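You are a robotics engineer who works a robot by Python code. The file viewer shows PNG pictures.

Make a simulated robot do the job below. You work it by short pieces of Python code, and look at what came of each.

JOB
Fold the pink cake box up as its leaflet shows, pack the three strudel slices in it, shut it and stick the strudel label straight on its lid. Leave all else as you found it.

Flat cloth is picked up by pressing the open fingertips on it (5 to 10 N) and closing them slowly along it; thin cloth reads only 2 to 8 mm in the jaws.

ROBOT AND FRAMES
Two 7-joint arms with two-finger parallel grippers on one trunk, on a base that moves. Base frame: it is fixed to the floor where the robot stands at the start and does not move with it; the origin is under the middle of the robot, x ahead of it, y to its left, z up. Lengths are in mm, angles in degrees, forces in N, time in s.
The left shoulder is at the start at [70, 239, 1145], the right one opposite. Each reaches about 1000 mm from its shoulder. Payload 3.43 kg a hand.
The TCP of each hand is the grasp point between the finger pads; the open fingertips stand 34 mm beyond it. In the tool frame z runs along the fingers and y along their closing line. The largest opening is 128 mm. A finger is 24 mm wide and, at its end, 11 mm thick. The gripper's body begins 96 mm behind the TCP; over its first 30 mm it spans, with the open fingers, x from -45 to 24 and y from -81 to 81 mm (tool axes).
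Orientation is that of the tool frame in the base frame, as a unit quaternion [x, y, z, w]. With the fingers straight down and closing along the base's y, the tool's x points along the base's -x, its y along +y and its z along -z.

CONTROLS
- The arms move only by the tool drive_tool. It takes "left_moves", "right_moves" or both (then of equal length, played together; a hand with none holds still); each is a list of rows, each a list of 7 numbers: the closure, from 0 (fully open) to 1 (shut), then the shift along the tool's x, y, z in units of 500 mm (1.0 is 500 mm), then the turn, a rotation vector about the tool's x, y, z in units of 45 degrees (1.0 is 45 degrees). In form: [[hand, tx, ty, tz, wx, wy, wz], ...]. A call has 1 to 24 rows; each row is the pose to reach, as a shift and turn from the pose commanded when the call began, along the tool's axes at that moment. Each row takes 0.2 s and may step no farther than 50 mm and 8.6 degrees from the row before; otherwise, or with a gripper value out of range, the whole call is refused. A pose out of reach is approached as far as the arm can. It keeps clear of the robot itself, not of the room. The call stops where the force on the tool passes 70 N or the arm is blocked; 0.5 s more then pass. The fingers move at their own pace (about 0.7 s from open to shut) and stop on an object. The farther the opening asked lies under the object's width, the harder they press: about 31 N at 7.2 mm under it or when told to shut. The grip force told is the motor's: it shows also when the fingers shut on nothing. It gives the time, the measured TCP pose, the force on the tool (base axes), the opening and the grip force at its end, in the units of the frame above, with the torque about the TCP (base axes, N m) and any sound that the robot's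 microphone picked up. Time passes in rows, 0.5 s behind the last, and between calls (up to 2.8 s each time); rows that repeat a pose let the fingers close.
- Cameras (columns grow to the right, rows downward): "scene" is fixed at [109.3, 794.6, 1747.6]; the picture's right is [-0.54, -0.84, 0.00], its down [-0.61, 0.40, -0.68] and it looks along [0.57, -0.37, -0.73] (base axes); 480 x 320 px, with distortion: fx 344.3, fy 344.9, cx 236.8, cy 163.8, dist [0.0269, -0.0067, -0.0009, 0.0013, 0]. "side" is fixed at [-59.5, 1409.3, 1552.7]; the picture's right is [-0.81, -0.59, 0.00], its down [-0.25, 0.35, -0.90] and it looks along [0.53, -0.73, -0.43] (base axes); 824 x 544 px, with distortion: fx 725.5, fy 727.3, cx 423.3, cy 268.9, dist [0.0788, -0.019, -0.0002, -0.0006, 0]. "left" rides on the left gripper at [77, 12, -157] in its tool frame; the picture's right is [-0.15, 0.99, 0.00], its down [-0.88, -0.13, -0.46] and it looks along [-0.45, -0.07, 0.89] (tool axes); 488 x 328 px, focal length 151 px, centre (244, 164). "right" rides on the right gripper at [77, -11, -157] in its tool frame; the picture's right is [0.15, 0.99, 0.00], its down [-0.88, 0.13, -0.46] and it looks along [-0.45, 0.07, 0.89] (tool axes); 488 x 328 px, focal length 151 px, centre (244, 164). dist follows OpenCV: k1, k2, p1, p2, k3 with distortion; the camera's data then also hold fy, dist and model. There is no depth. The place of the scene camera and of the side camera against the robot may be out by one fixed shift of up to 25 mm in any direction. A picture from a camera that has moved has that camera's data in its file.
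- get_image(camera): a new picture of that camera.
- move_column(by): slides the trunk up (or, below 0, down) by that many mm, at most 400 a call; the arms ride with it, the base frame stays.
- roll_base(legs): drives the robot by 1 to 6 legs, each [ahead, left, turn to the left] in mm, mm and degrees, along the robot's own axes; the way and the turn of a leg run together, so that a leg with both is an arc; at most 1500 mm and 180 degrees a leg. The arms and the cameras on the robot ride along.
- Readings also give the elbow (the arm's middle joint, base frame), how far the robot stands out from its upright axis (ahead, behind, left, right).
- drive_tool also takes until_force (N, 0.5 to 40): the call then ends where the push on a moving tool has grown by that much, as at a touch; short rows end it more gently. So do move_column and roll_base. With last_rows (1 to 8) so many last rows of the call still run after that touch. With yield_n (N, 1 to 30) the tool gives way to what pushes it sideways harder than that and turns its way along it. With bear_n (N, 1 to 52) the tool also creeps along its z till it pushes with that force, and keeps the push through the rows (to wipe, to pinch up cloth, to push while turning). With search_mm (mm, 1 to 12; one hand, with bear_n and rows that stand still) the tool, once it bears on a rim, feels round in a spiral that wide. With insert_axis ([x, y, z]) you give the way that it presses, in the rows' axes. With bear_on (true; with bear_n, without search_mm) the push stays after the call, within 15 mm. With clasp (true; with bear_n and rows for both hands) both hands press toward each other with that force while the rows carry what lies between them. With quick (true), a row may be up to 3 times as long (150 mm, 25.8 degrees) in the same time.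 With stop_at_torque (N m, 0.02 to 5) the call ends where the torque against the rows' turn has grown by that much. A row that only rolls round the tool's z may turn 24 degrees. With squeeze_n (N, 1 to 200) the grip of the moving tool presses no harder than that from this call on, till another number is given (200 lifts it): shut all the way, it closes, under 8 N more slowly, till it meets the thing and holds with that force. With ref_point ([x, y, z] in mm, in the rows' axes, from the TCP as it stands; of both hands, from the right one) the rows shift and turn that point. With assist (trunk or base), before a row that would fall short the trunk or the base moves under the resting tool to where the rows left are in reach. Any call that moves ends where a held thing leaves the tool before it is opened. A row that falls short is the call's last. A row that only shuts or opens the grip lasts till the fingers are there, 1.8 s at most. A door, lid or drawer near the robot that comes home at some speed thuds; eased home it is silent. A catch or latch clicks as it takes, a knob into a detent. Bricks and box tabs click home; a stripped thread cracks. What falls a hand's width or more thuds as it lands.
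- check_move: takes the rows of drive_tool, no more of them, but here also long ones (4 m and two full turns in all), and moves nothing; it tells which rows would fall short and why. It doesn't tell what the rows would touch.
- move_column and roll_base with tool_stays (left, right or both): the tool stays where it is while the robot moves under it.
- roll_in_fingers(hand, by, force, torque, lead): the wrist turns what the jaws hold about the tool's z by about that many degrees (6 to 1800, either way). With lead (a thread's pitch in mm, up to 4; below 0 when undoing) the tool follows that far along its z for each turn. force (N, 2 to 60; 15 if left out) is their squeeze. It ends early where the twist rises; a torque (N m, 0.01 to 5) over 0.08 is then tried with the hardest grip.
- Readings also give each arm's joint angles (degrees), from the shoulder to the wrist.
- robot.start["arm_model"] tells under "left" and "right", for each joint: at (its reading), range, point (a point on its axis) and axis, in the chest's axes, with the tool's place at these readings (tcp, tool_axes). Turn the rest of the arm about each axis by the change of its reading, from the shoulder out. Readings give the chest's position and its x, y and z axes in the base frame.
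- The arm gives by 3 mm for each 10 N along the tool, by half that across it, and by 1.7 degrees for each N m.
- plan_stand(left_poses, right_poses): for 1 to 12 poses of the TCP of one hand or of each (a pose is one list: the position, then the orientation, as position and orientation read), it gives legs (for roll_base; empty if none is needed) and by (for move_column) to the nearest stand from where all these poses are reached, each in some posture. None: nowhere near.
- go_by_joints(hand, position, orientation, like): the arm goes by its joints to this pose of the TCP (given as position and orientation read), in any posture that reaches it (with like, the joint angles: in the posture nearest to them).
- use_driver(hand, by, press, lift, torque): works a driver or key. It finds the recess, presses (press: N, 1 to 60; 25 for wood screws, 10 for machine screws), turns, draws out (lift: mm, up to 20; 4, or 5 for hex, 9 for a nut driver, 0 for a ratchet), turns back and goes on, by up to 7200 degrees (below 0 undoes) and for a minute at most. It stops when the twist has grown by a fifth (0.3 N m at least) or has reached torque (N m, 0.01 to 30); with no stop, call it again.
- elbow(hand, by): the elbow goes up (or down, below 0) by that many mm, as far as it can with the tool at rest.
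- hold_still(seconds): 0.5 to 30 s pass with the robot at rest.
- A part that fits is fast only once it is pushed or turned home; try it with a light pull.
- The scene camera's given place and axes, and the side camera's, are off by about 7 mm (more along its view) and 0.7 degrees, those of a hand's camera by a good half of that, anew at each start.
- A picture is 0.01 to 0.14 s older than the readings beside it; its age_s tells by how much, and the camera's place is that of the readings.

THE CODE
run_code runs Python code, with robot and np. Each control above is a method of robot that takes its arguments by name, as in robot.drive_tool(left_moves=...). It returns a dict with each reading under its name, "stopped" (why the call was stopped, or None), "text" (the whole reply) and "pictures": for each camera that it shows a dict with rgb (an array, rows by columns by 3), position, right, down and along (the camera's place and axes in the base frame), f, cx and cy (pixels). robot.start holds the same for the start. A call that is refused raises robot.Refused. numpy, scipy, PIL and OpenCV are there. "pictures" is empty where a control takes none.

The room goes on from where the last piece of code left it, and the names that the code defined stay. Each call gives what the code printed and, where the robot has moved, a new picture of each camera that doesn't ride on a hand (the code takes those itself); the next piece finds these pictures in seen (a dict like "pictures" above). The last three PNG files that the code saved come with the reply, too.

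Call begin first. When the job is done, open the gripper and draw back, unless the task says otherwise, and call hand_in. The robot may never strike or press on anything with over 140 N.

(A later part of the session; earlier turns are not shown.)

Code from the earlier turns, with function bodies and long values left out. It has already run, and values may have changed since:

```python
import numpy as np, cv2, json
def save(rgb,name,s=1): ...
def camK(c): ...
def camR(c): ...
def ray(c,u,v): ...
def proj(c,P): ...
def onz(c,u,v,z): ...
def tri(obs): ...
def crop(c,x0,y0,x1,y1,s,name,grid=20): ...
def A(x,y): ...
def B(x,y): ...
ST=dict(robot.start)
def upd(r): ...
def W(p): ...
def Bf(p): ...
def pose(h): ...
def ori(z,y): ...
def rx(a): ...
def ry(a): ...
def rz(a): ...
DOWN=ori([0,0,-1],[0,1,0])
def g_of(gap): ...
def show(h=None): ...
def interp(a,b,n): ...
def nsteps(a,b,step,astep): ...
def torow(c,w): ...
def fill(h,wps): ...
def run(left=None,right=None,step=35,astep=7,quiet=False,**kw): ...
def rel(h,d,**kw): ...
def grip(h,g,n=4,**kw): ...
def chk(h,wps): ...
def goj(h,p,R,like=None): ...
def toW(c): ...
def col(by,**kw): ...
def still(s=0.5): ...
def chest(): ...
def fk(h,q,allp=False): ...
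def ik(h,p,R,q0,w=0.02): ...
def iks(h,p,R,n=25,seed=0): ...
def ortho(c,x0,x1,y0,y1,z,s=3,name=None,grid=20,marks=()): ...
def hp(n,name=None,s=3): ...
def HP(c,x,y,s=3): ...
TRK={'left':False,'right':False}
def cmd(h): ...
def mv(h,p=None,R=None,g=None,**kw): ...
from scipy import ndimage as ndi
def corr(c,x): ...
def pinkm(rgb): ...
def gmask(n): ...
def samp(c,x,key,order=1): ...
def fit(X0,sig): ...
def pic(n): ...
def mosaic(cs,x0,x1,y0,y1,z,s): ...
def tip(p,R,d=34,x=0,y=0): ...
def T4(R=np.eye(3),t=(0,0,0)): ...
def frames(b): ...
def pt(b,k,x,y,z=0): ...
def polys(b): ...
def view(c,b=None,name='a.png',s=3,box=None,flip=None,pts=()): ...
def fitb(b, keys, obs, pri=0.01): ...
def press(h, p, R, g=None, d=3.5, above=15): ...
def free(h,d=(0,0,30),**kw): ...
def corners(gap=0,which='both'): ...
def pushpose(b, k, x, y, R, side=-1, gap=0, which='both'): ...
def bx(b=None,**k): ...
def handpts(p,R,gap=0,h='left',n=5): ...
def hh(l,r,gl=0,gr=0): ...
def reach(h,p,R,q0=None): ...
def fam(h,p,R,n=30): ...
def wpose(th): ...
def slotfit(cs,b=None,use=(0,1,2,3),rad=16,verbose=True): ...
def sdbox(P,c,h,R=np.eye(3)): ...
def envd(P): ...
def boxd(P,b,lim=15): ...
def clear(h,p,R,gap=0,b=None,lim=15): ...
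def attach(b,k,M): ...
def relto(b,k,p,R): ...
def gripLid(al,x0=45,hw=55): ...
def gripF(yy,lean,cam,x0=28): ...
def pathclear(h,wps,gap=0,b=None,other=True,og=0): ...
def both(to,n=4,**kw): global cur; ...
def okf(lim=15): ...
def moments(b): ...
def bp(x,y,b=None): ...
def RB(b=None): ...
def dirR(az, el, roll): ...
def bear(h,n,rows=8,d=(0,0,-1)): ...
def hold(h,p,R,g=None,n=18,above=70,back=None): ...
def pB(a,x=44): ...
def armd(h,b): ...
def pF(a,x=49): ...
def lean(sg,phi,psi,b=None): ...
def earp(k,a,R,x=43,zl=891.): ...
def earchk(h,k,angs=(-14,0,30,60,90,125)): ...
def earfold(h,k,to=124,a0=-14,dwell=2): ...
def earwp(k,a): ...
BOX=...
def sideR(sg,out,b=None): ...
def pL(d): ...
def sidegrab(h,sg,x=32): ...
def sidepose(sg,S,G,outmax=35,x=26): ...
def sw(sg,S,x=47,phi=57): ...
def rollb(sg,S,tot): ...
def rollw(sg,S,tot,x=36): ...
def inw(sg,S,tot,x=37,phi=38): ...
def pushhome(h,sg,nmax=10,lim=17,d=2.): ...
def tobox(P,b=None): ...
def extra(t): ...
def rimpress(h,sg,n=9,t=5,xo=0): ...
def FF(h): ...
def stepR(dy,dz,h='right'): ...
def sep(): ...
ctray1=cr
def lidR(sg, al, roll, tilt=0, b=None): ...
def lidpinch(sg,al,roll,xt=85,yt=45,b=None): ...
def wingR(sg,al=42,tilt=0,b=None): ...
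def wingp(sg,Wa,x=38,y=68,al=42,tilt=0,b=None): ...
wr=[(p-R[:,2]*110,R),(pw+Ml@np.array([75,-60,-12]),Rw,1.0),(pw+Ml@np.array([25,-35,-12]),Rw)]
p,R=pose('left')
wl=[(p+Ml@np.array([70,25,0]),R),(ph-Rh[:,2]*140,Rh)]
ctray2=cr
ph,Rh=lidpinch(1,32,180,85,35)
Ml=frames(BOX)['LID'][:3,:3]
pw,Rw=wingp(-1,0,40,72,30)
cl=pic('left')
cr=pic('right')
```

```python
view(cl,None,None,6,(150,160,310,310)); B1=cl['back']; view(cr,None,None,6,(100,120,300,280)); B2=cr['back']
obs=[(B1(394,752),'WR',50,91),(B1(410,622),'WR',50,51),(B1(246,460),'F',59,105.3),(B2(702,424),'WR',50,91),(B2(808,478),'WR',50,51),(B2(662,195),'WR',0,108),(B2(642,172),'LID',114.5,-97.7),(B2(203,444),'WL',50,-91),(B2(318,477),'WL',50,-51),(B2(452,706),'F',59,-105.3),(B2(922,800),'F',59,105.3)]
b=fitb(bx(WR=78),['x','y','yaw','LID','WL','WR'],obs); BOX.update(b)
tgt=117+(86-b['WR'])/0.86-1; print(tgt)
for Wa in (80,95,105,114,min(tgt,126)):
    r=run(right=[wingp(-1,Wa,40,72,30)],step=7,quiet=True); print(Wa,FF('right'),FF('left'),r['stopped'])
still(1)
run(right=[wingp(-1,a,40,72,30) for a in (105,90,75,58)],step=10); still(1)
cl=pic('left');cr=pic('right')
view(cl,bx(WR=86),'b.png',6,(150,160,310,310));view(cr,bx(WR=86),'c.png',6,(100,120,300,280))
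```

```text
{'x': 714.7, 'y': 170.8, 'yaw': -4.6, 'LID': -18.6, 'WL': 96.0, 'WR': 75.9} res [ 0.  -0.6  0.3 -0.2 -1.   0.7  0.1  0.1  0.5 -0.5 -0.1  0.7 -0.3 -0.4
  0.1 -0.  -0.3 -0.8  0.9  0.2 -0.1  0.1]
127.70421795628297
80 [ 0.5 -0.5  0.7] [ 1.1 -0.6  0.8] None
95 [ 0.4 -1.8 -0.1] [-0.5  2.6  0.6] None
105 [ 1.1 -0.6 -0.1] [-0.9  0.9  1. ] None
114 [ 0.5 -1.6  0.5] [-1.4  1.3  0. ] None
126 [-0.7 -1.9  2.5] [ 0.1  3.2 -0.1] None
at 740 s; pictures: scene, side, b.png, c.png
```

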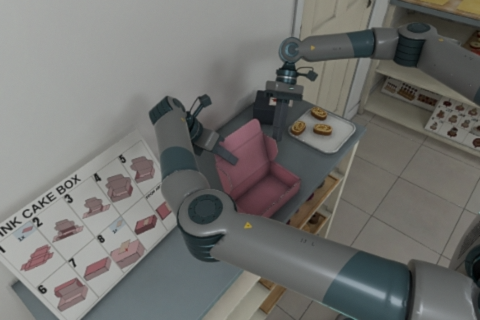

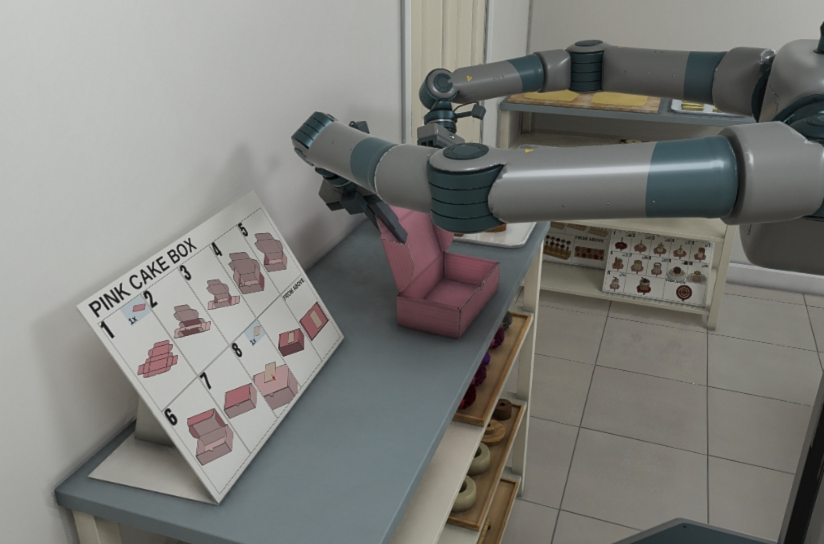

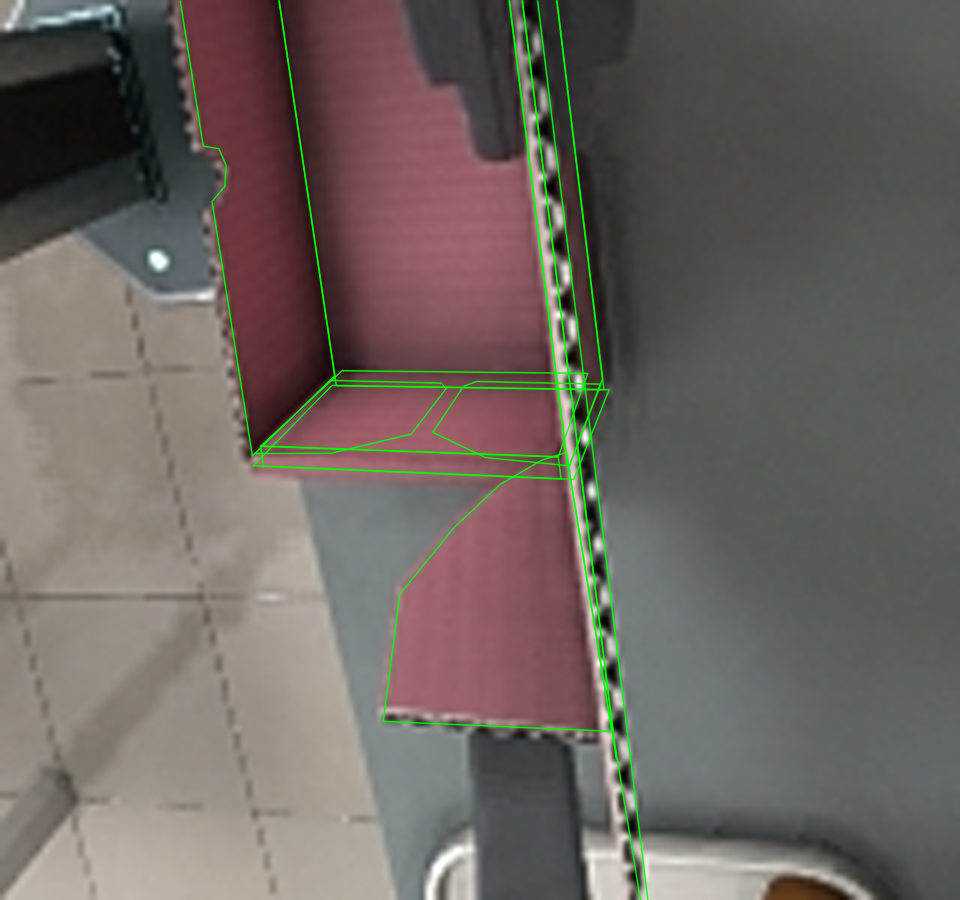

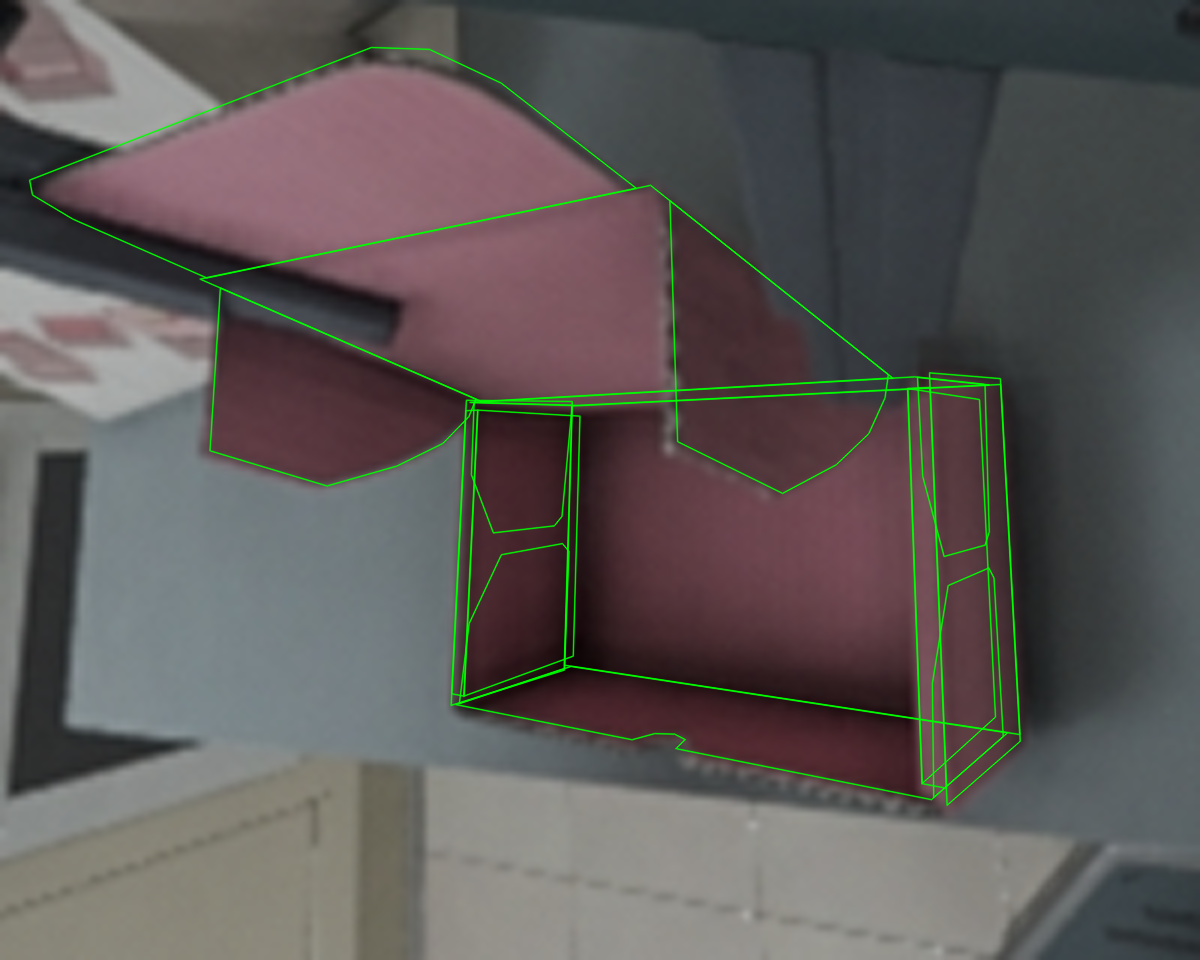

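```python
BOX.update(WL=89.,WR=88.,x=714.,y=170.,LID=-18.3)
def tuckM(sg,al,cam,xt=27,yt=45):
    z=np.array([-np.cos(np.radians(al)),-sg*np.sin(np.radians(al)),0]); R=ori(z,[0,0,1])
    if R[0,0]*cam<0: R=ori(z,[0,0,-1])
    return T4(R,np.array([xt,sg*yt,0])-34*z)
Rf=lean(-1,33,10); c=bp(-12,-35); pf=tip([c[0],c[1],889],Rf)
print(clear('right',pf,Rf,0,bx(T=92),lim=30))
for al in (50,65):
    M=tuckM(1,al,1); q=ST['left_joint angles']
    for Ta in (0,30,60,90):
        b=bx(T=Ta); p,R=attach(b,'T',M); q,e=ik('left',p,R,q)
        print(al,Ta,np.round(p),round(e,1),np.round(q),clear('left',p,R,3,b),hh((p,R),(pf,Rf)))
```

```text
({'table': 1}, {'base': -1.2, 'F': 21.2, 'FR': 15.4, 'BR': 27.0, 'WR': 18.6, 'SR': 18.1, 'RR': 11.6, 'IR': 11.6})
50 0 [ 833.  232. 1095.] 0.0 [ 82.  23. -77.  49. -49.  87. -61.] ({'leaf': 36}, {'T': 0.3}) 125.2
50 30 [ 808.  234. 1097.] 0.0 [ 77.  37. -73.  82. -64.  61. -64.] ({}, {'T': 0.3}) 111.0
50 60 [ 785.  236. 1086.] 0.0 [ 69.  46. -72. 103. -85.  37. -69.] ({}, {'T': 0.3}) 98.7
50 90 [ 771.  237. 1065.] 0.0 [  53.   49.  -65.  110. -111.   16.  -78.] ({}, {'T': 0.3, 'WL': 6.6}) 93.0
65 0 [ 831.  237. 1088.] 0.0 [ 74.  27. -70.  53. -42.  81. -64.] ({'leaf': 29}, {'LID': 15.0, 'T': 0.3}) 124.8
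65 30 [ 810.  238. 1090.] 0.0 [ 68.  37. -65.  76. -52.  62. -79.] ({}, {'LID': 15.0, 'T': 0.3}) 113.2
65 60 [ 790.  240. 1080.] 0.0 [  58.   42.  -58.   91.  -60.   46. -100.] ({}, {'LID': 15.0, 'T': 0.3}) 100.5
65 90 [ 778.  241. 1063.] 0.0 [  43.   41.  -46.   96.  -62.   37. -132.] ({}, {'T': 0.3, 'WL': 1.1}) 94.4
at 740 s; pictures: none, as the robot has not moved
```

```python
TRK['right']=False
p,R=pose('right'); c=bp(-14,-30); pf=tip([c[0],c[1],892],Rf)
wr=[(p+[-5,-25,15],R),(np.array([690,10,1040.]),Rf),(pf+[0,-15,110],Rf)]
pathclear('right',wr+[(pf+[0,0,8],Rf)],0,BOX); chk('right',wr); run(right=wr)
grip('left',g_of(36),4); TRK['left']=False
hold('right',c,Rf,n=12,above=60)
MT=tuckM(1,55,1,27,38); p1,R1=attach(BOX,'T',MT); p,R=pose('left')
wl=[(p-R[:,2]*45,R),(p1,R1)]
pathclear('left',wl,36,BOX); run(left=wl,step=15); still(.5)
cl=pic('left');cr=pic('right')
view(cl,BOX,'a.png');view(cr,BOX,'b.png');show()
```

```text
env {'table': 12} box {'base': 9.8} hands 104
every row is in reach
touch dz -0.5 True
right p [689.6 122.8 914.8] z [0.22, 0.52, -0.83] y [0.07, 0.84, 0.54] F [-1.9 -2.2 11.8] gap 0.0 gf 1.3
env {'leaf': 34} box {'LID': 16.1, 'T': 15.6} hands 92
left p [ 831.7  226.5 1093. ] z [-0.26, -0.8, -0.54] y [-0.94, 0.08, 0.33] F [ 0.5  0.6 -0.2] gap 35.5 gf 0.0
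right p [689.8 122.9 914.9] z [0.22, 0.52, -0.83] y [0.07, 0.84, 0.54] F [-1.8 -2.5 11.6] gap 0.0 gf 1.1
at 752 s; pictures: scene, side, a.png, b.png
```

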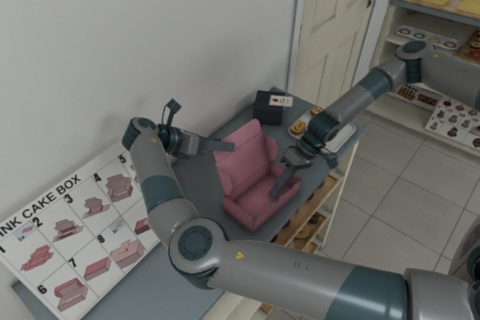

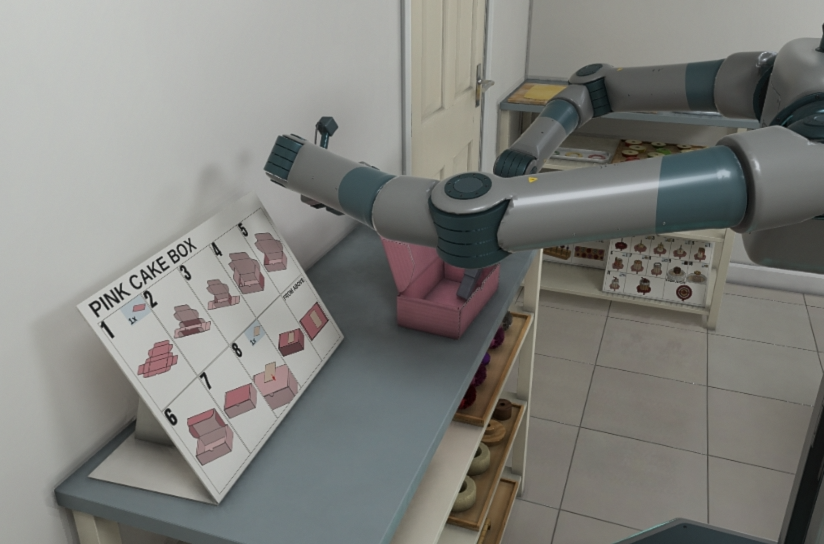

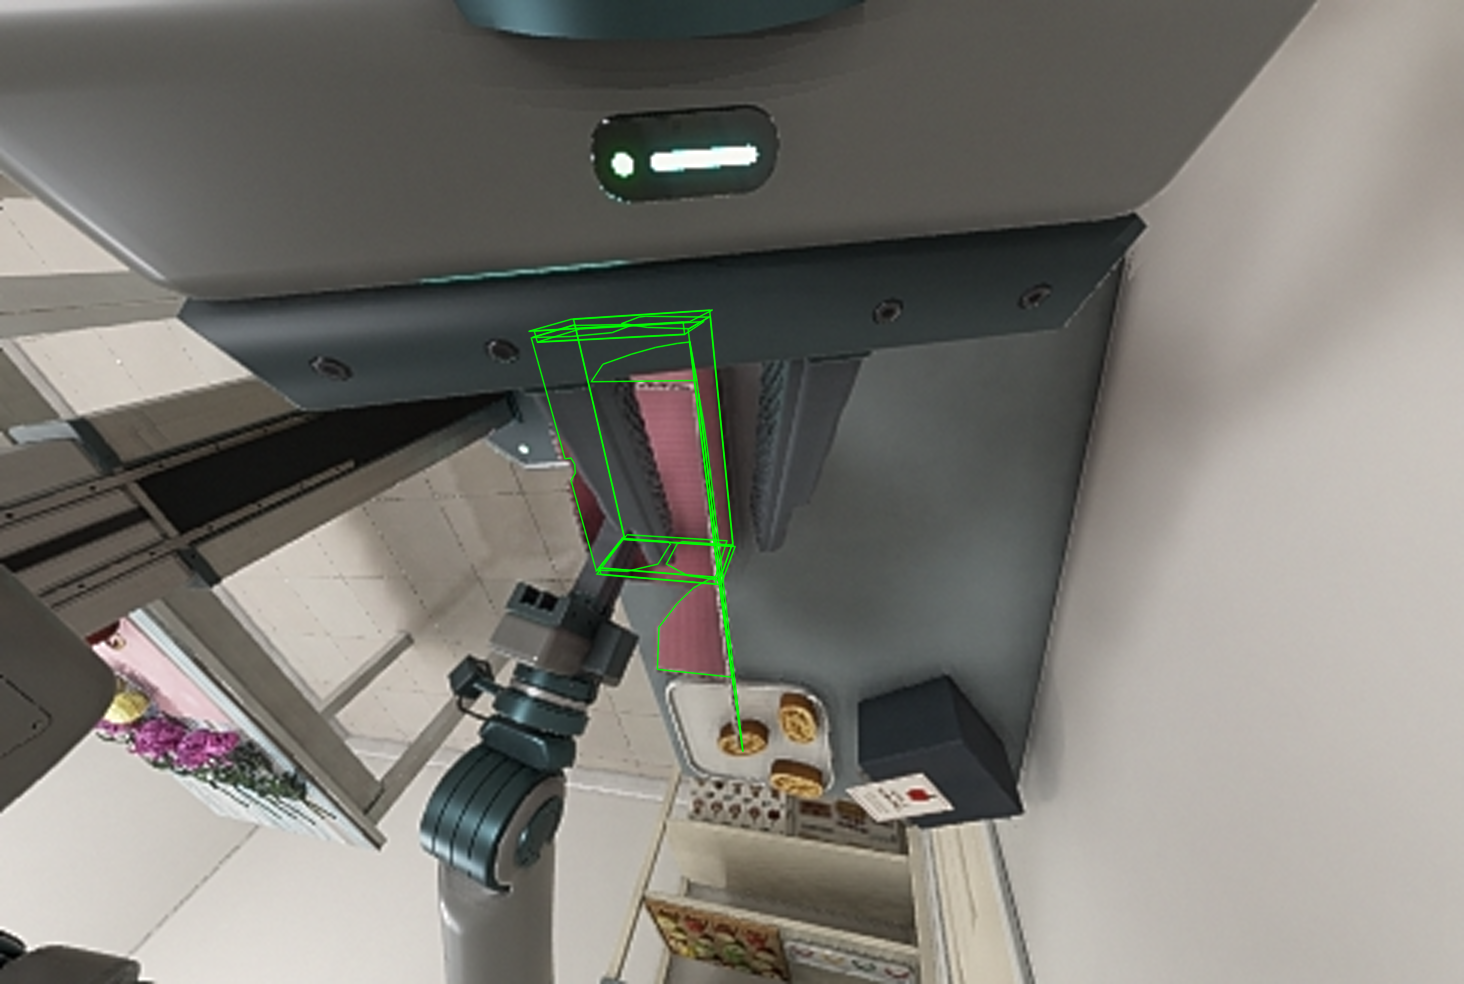

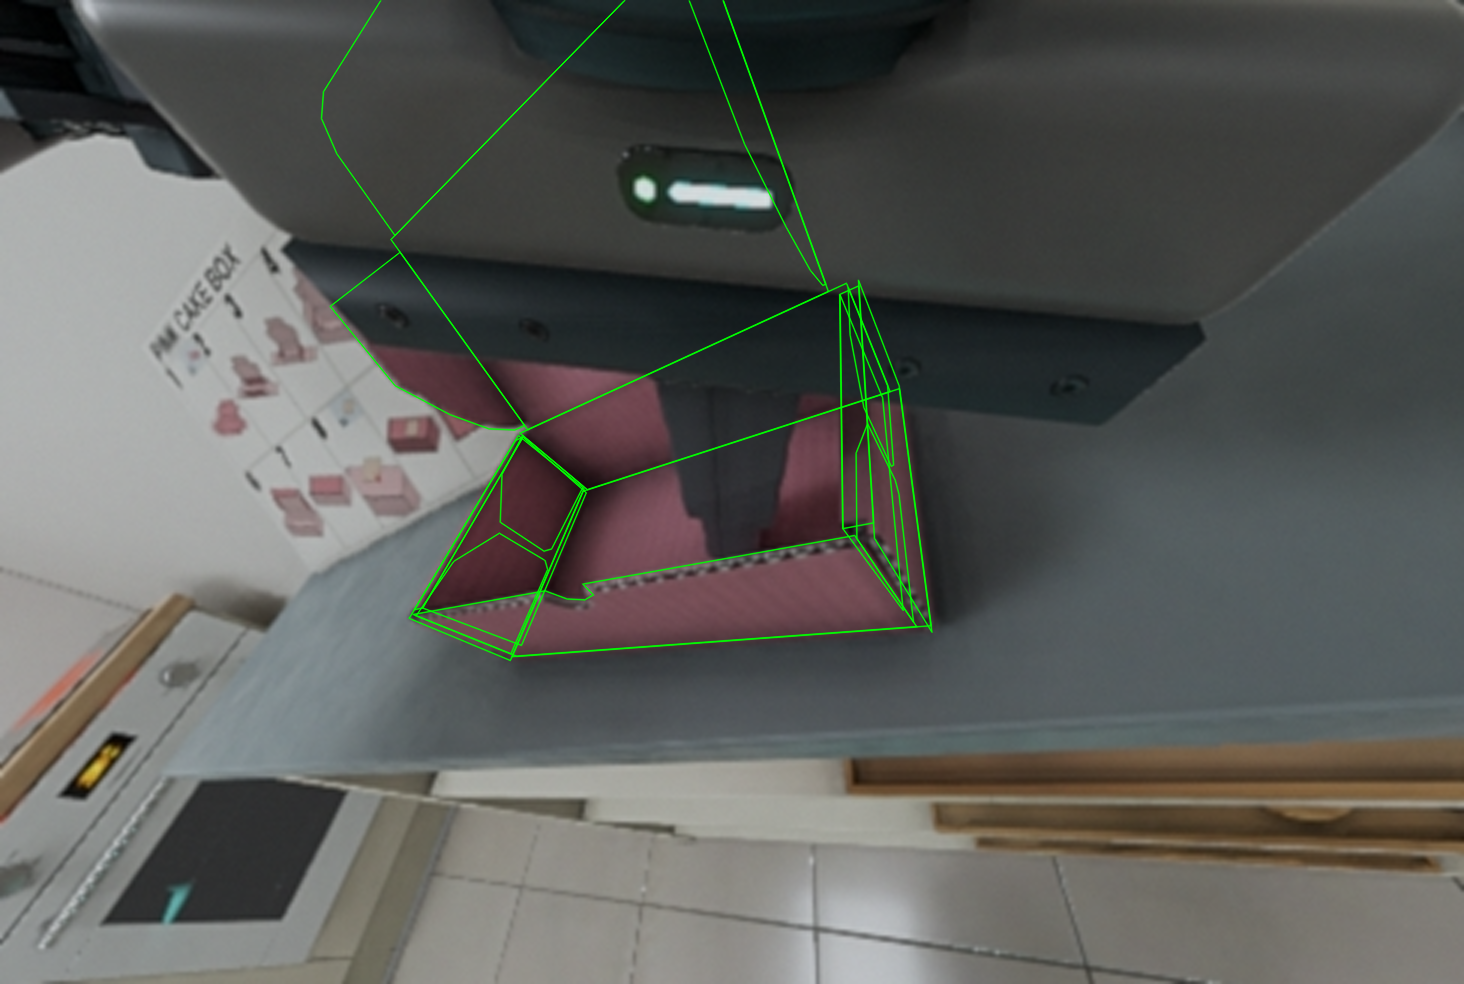

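```python
TRK['left']=True
grip('left',g_of(10),3); grip('left',1.0,4,squeeze_n=20); show('left')
def TQ(h): return W(ST[h+'_ft_torque']) if h+'_ft_torque' in ST else None
print([k for k in ST if 'left' in k])
for Ta in (12,24,36,48,60,72,81,88):
    p,R=attach(bx(T=Ta),'T',MT)
    r=run(left=[(p,R)],step=10,astep=4,quiet=True); print(Ta,FF('left'),TQ('left'),FF('right'),ST['left_finger_gap'],r['stopped'])
    if r['stopped'] or np.linalg.norm(FF('left'))>14: break
cl=pic('left');cr=pic('right')
view(cl,bx(T=Ta),'a.png');view(cr,bx(T=Ta),'b.png');show()
```

```text
left p [ 831.7  226.8 1092.9] z [-0.25, -0.8, -0.54] y [-0.94, 0.08, 0.33] F [0.1 0.7 0.4] gap 2.3 gf 19.6
['left_position', 'left_orientation', 'left_ft_force', 'left_ft_torque', 'left_finger_gap', 'left_grasp_force', 'left_joint angles', 'left_elbow', 'trunk travel left (down, up)', 'left hand out of reach, approached as far as the arm can', "left joints allow a turn about the tool's z of", 'left_mean force', 'stopped in row 11 (left hand)', 'stopped in row 9 (left hand)', 'stopped in row 5 (left hand)', 'left_still pressing with', 'stopped in row 4 (left hand)', 'stopped in row 7 (left hand)', 'stopped in row 6 (left hand)']
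12 [-1.4 -0.4  2.7] [-0.1  0.2 -0.1] [-1.6 -1.4 10.9] 2.3 None
24 [-0.8  0.   2.3] [ 0.   0.3 -0.1] [-1.1 -1.9 11.2] 2.7 None
36 [-0.9 -0.8  4.2] [ 0.   0.2 -0.1] [-0.8 -1.6 11.6] 2.7 None
48 [-0.5  0.8  2.7] [ 0.1  0.2 -0.1] [-0.2 -1.8 11.6] 2.2 None
60 [-2.  -0.5  5.1] [0.3 0.1 0.1] [-1.  -0.6 12.6] 2.2 None
72 [-0.4  0.3  2.9] [0.4 0.1 0.3] [-1.  -0.4 12. ] 2.2 None
81 [-0.3 -0.1  3.3] [0.1 0.1 0. ] [ 0.3 -1.5 11.7] 2.2 None
88 [-1.4 -2.7  3.2] [0.3 0.  0.4] [ 0.2 -1.3 11. ] 2.2 None
left p [ 772.7  232.1 1066.8] z [0.47, -0.86, -0.21] y [-0.36, 0.03, -0.93] F [-1.4 -2.7  3.2] gap 2.2 gf 19.7
right p [689.9 123.  914.8] z [0.22, 0.52, -0.82] y [0.07, 0.84, 0.55] F [ 0.2 -1.3 11. ] gap 0.0 gf 1.3
at 764 s; pictures: scene, side, a.png, b.png
```

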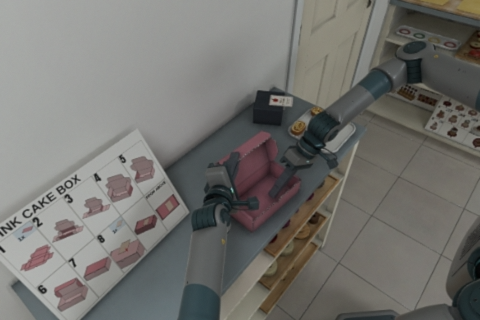

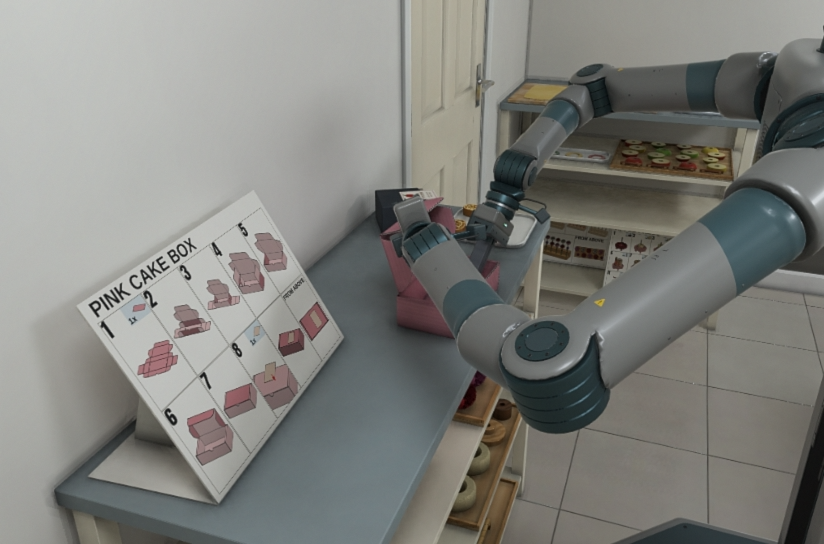

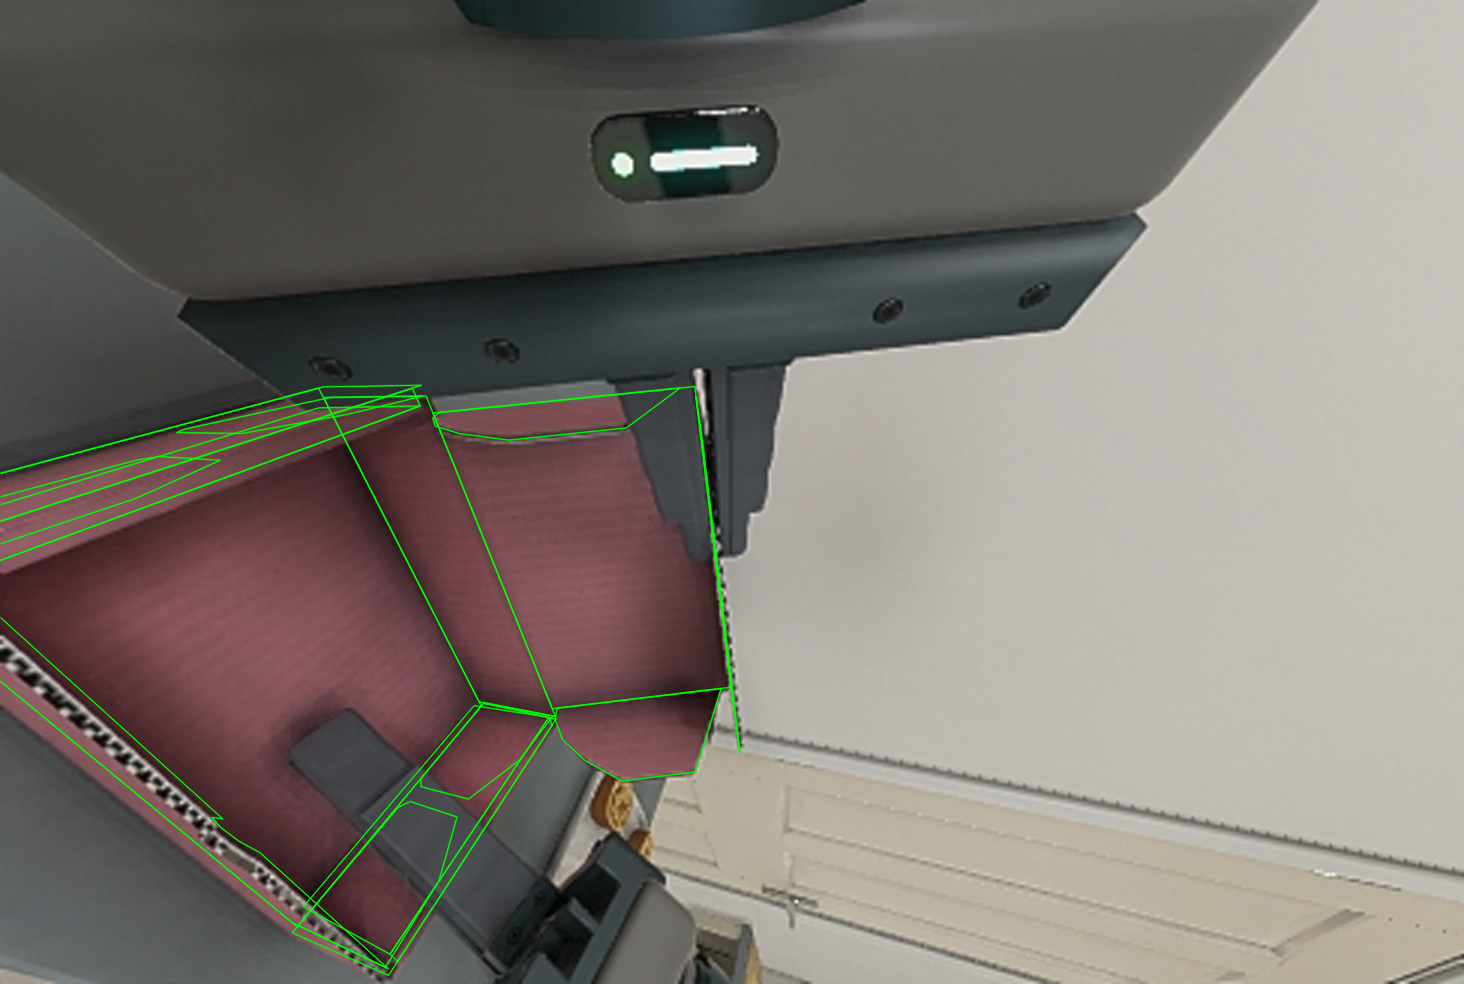

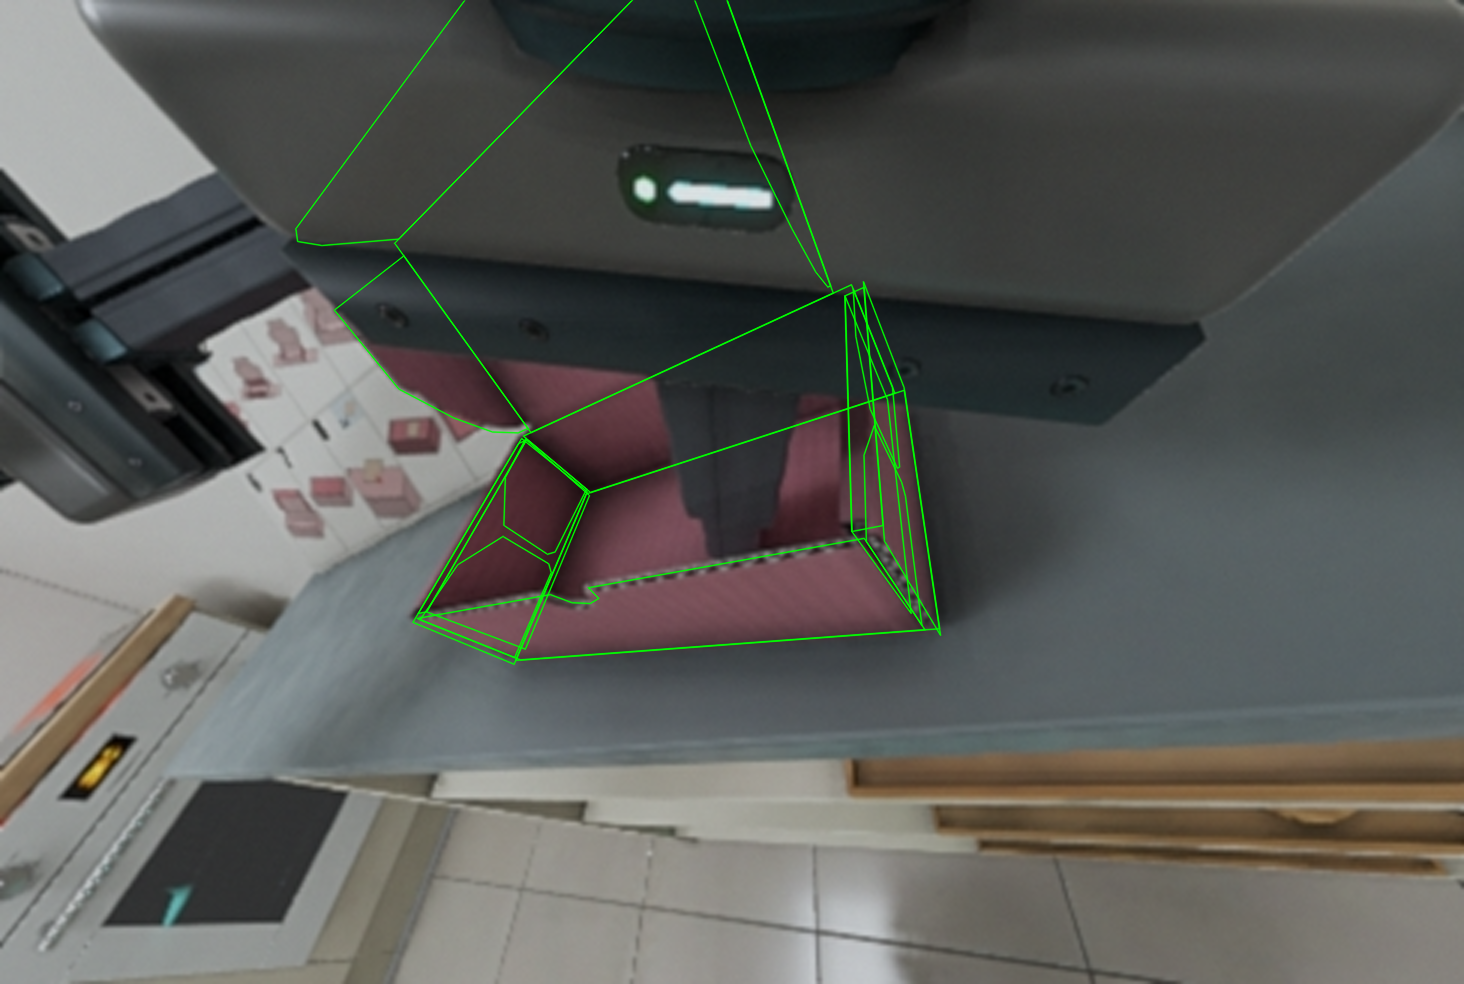

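```python
for Ta in (78,68,60):
    r=run(left=[attach(bx(T=Ta),'T',MT)],step=10,astep=4,quiet=True); print(Ta,FF('left'),TQ('left'))
grip('left',g_of(26),4); TRK['left']=False; BOX['T']=60.
p,R=pose('left')
wl=[(p-R[:,2]*110,R),(np.array([700,400,1060.]),sideR(1,50))]
pathclear('left',wl,26,BOX); chk('left',wl); run(left=wl[:1],step=20); run(left=wl[1:])
TRK['right']=False; p,R=pose('right')
wr=[(p+[-3,0,20],R),(p+[-15,-15,100],R),(np.array([680,-60,1050.]),DOWN)]
pathclear('right',wr,0,BOX,og=26); run(right=wr[:1],step=10); run(right=wr[1:]); still(.5)
cl=pic('left');cr=pic('right')
view(cl,BOX,'a.png');view(cr,BOX,'b.png');show()
```

```text
78 [-0.5 -0.8  3.2] [-0.1 -0.  -0.3]
68 [ 1.3 -0.9  1.7] [ 0. -0.  0.]
60 [1.6 0.2 2.2] [-0.2 -0.1 -0.2]
env {} box {'T': 11.2} hands 96
every row is in reach
env {'table': 9} box {'base': 6.6, 'F': 19.5} hands 224
short right 5.8
left p [ 699.5  401.1 1057.5] z [-0.06, -0.76, -0.64] y [-1.0, 0.08, 0.0] F [ 0.1 -0.6  0.2] gap 26.2 gf 0.0
right p [ 681.5  -61.7 1051.2] z [-0.0, 0.0, -1.0] y [-0.0, 1.0, 0.0] F [0.2 0.6 0.4] gap 0.0 gf 1.5
at 777 s; pictures: scene, side, a.png, b.png
```

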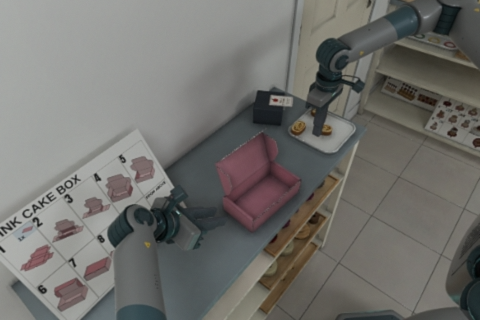

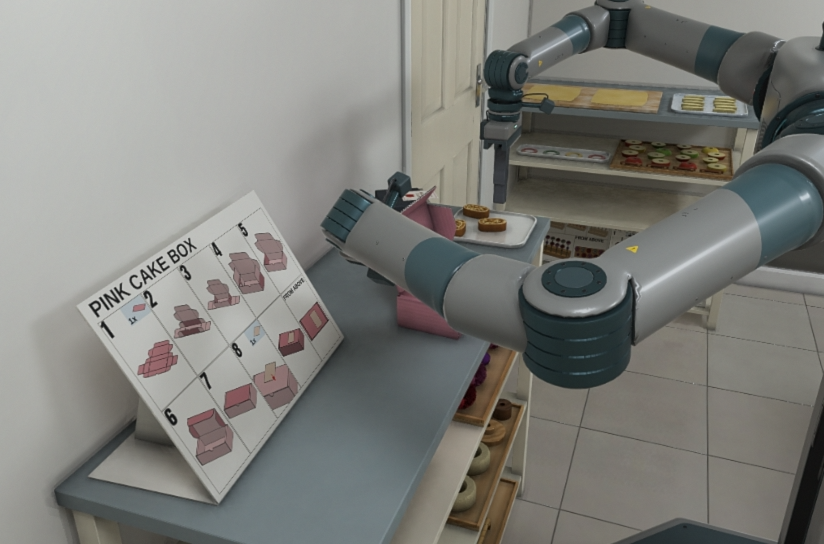

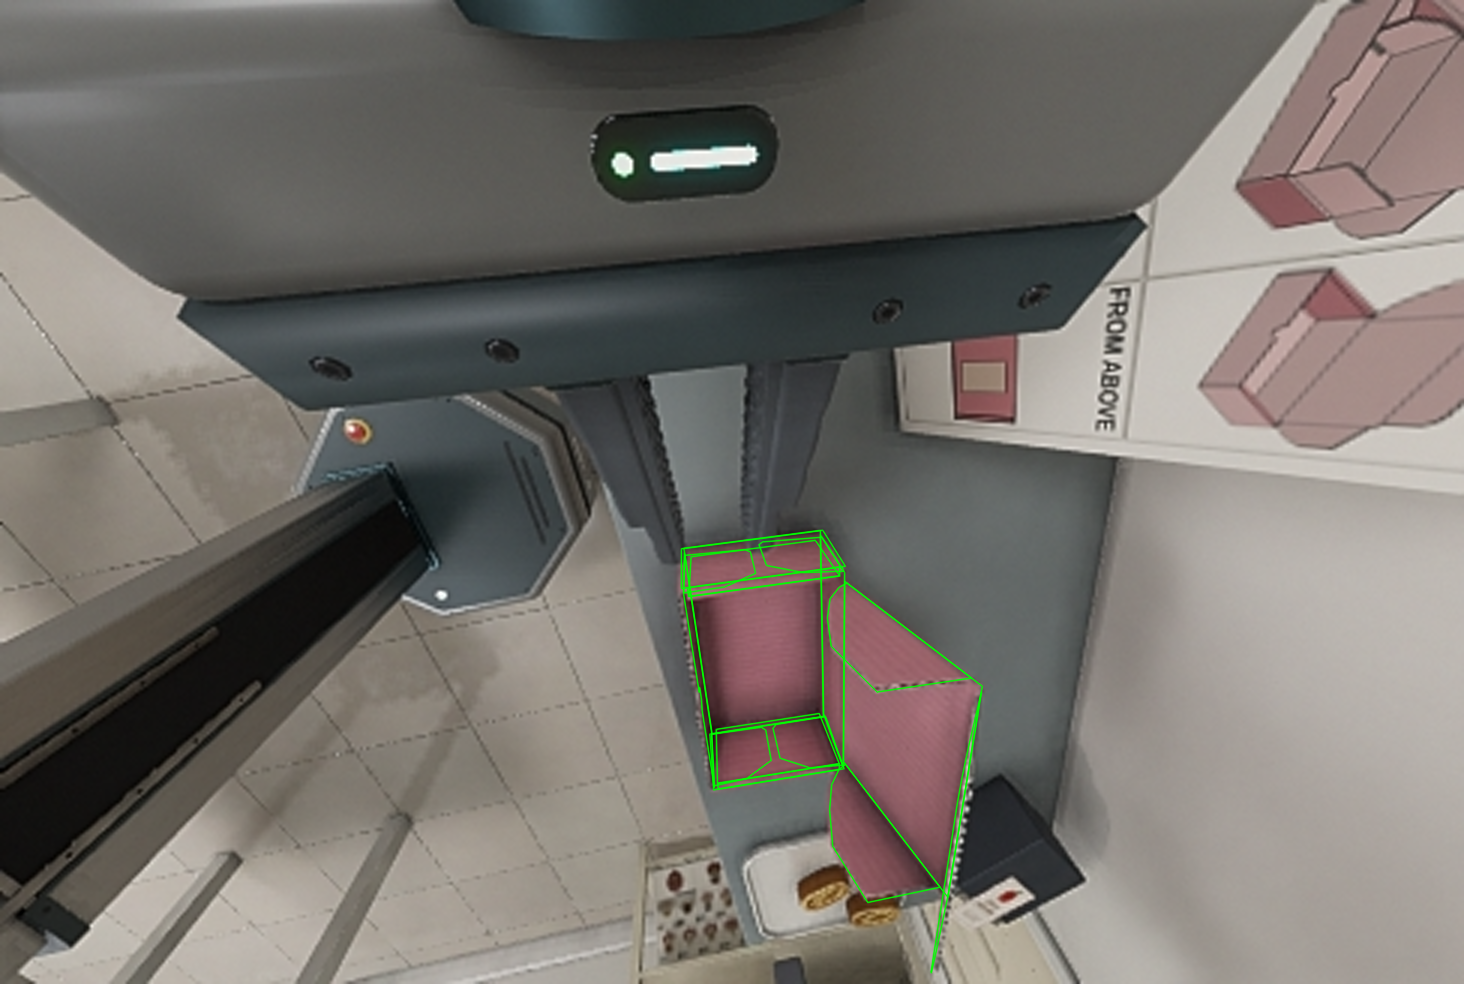

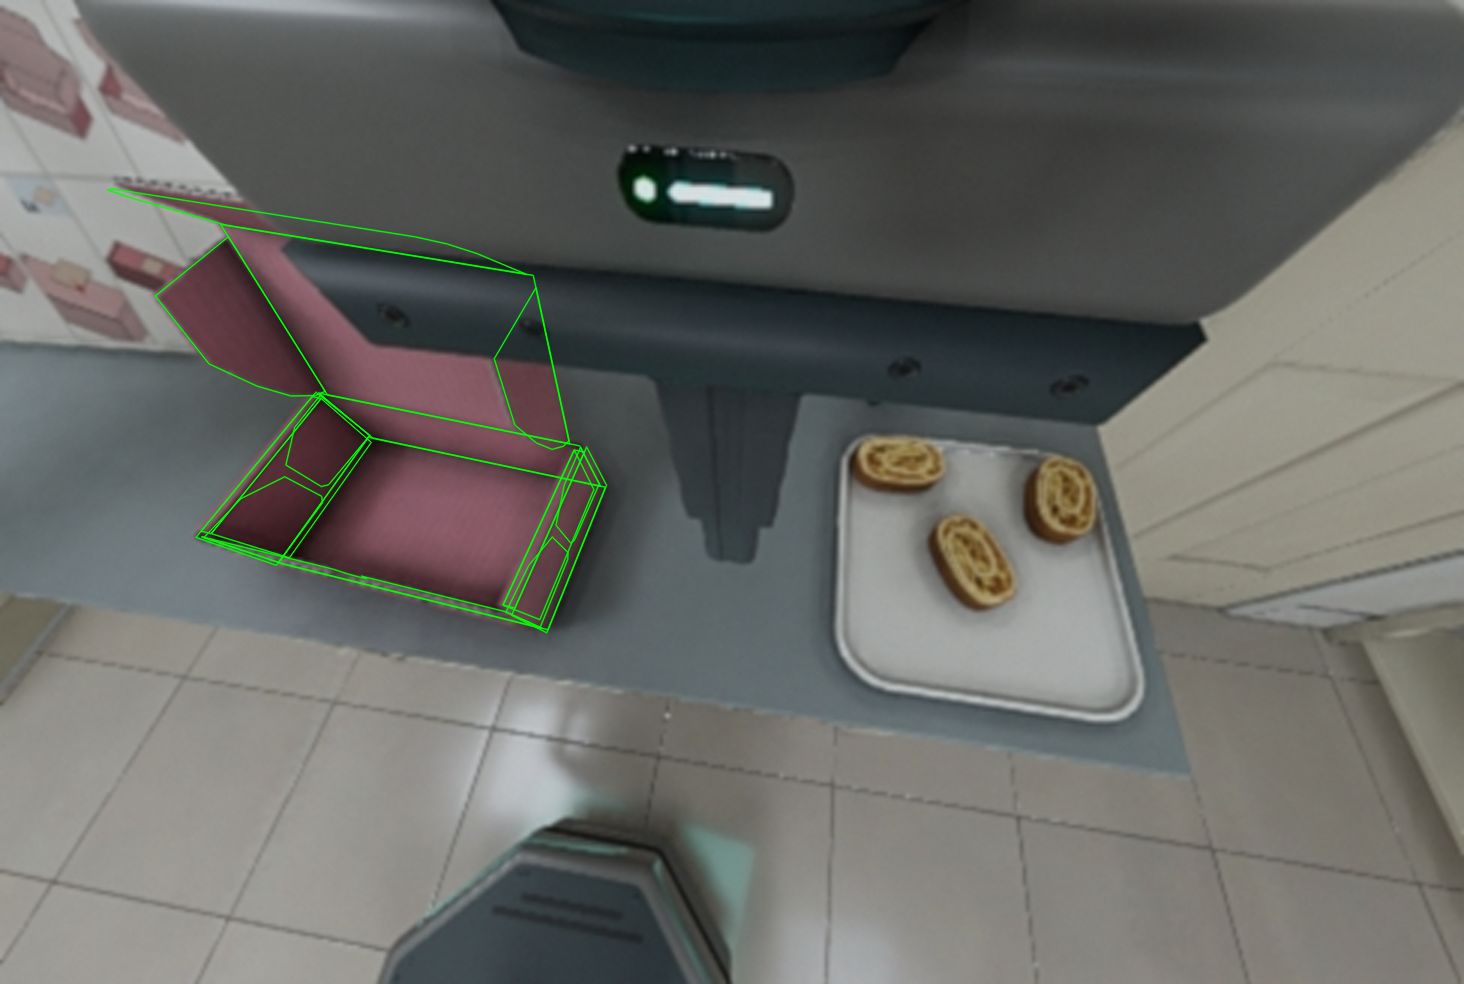

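```python
BOX['T']=58.
ctray3=cr
def slices(c,z,box=(680,860,-345,-130),s=3):
    im=ortho(c,*box,z,s,grid=0); f=im.astype(float)
    m=((f[...,0]-f[...,2])>45)&(f[...,1]>0.72*f[...,0])&(f[...,0]>120)
    m=ndi.binary_fill_holes(ndi.binary_closing(m,iterations=4)); m=ndi.binary_opening(m,iterations=3)
    L,n=ndi.label(m); out=[]
    for i in range(1,n+1):
        v,u=np.nonzero(L==i)
        if len(u)<600*s*s: continue
        P=np.c_[box[1]-(v+.5)/s,box[3]-(u+.5)/s]; cen=P.mean(0); w,V=np.linalg.eigh(np.cov(P.T)); a=V[:,1]*np.sign(V[0,1])
        Q=(P-cen)@np.c_[a,[-a[1],a[0]]]
        out.append(np.r_[cen,np.degrees(np.arctan2(a[1],a[0])),np.ptp(Q,axis=0)])
    return out,im
for z in (904,908,912):
    for nm,c in (('1',ctray1),('2',ctray2),('3',ctray3)):
        o,im=slices(c,z); print(z,nm,[np.round(x,1).tolist() for x in o])
ortho(ctray1,620,870,-360,-110,908,4,'a.png'); ortho(ctray3,620,870,-360,-110,908,4,'b.png'); ortho(ctray1,620,870,-360,-110,893,4,'c.png');
```

```text
904 1 [[806.4, -177.1, -84.3, 65.3, 40.0], [793.3, -298.6, -11.5, 66.4, 40.1], [733.1, -226.5, 25.8, 65.0, 39.3]]
904 2 [[809.2, -178.3, -84.9, 66.5, 40.2], [734.7, -228.3, 26.5, 66.9, 41.4]]
904 3 [[809.9, -178.1, -84.4, 65.9, 40.0], [796.1, -301.2, -8.8, 65.8, 40.3], [734.8, -228.6, 28.1, 65.2, 40.4]]
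908 1 [[805.1, -178.1, -84.3, 64.2, 39.4], [792.0, -297.7, -11.5, 65.3, 39.5], [732.8, -226.8, 25.8, 64.1, 38.8]]
908 2 [[808.9, -177.5, -84.9, 65.7, 39.6], [735.4, -226.8, 26.5, 66.0, 40.7]]
908 3 [[807.2, -176.7, -84.4, 65.0, 39.5], [793.8, -298.3, -8.9, 64.9, 39.7], [733.2, -226.5, 28.1, 64.5, 40.0]]
912 1 [[803.7, -179.1, -84.3, 63.3, 38.8], [790.9, -296.9, -11.4, 64.3, 38.9], [732.5, -227.0, 25.8, 63.1, 38.1]]
912 2 [[808.6, -176.7, -84.9, 64.8, 39.0], [736.2, -225.4, 26.5, 65.1, 40.3]]
912 3 [[804.6, -175.3, -84.5, 64.2, 38.9], [791.2, -295.2, -8.7, 64.1, 39.3], [731.5, -224.5, 28.1, 63.6, 39.5]]
at 777 s; pictures: a.png, b.png, c.png
```

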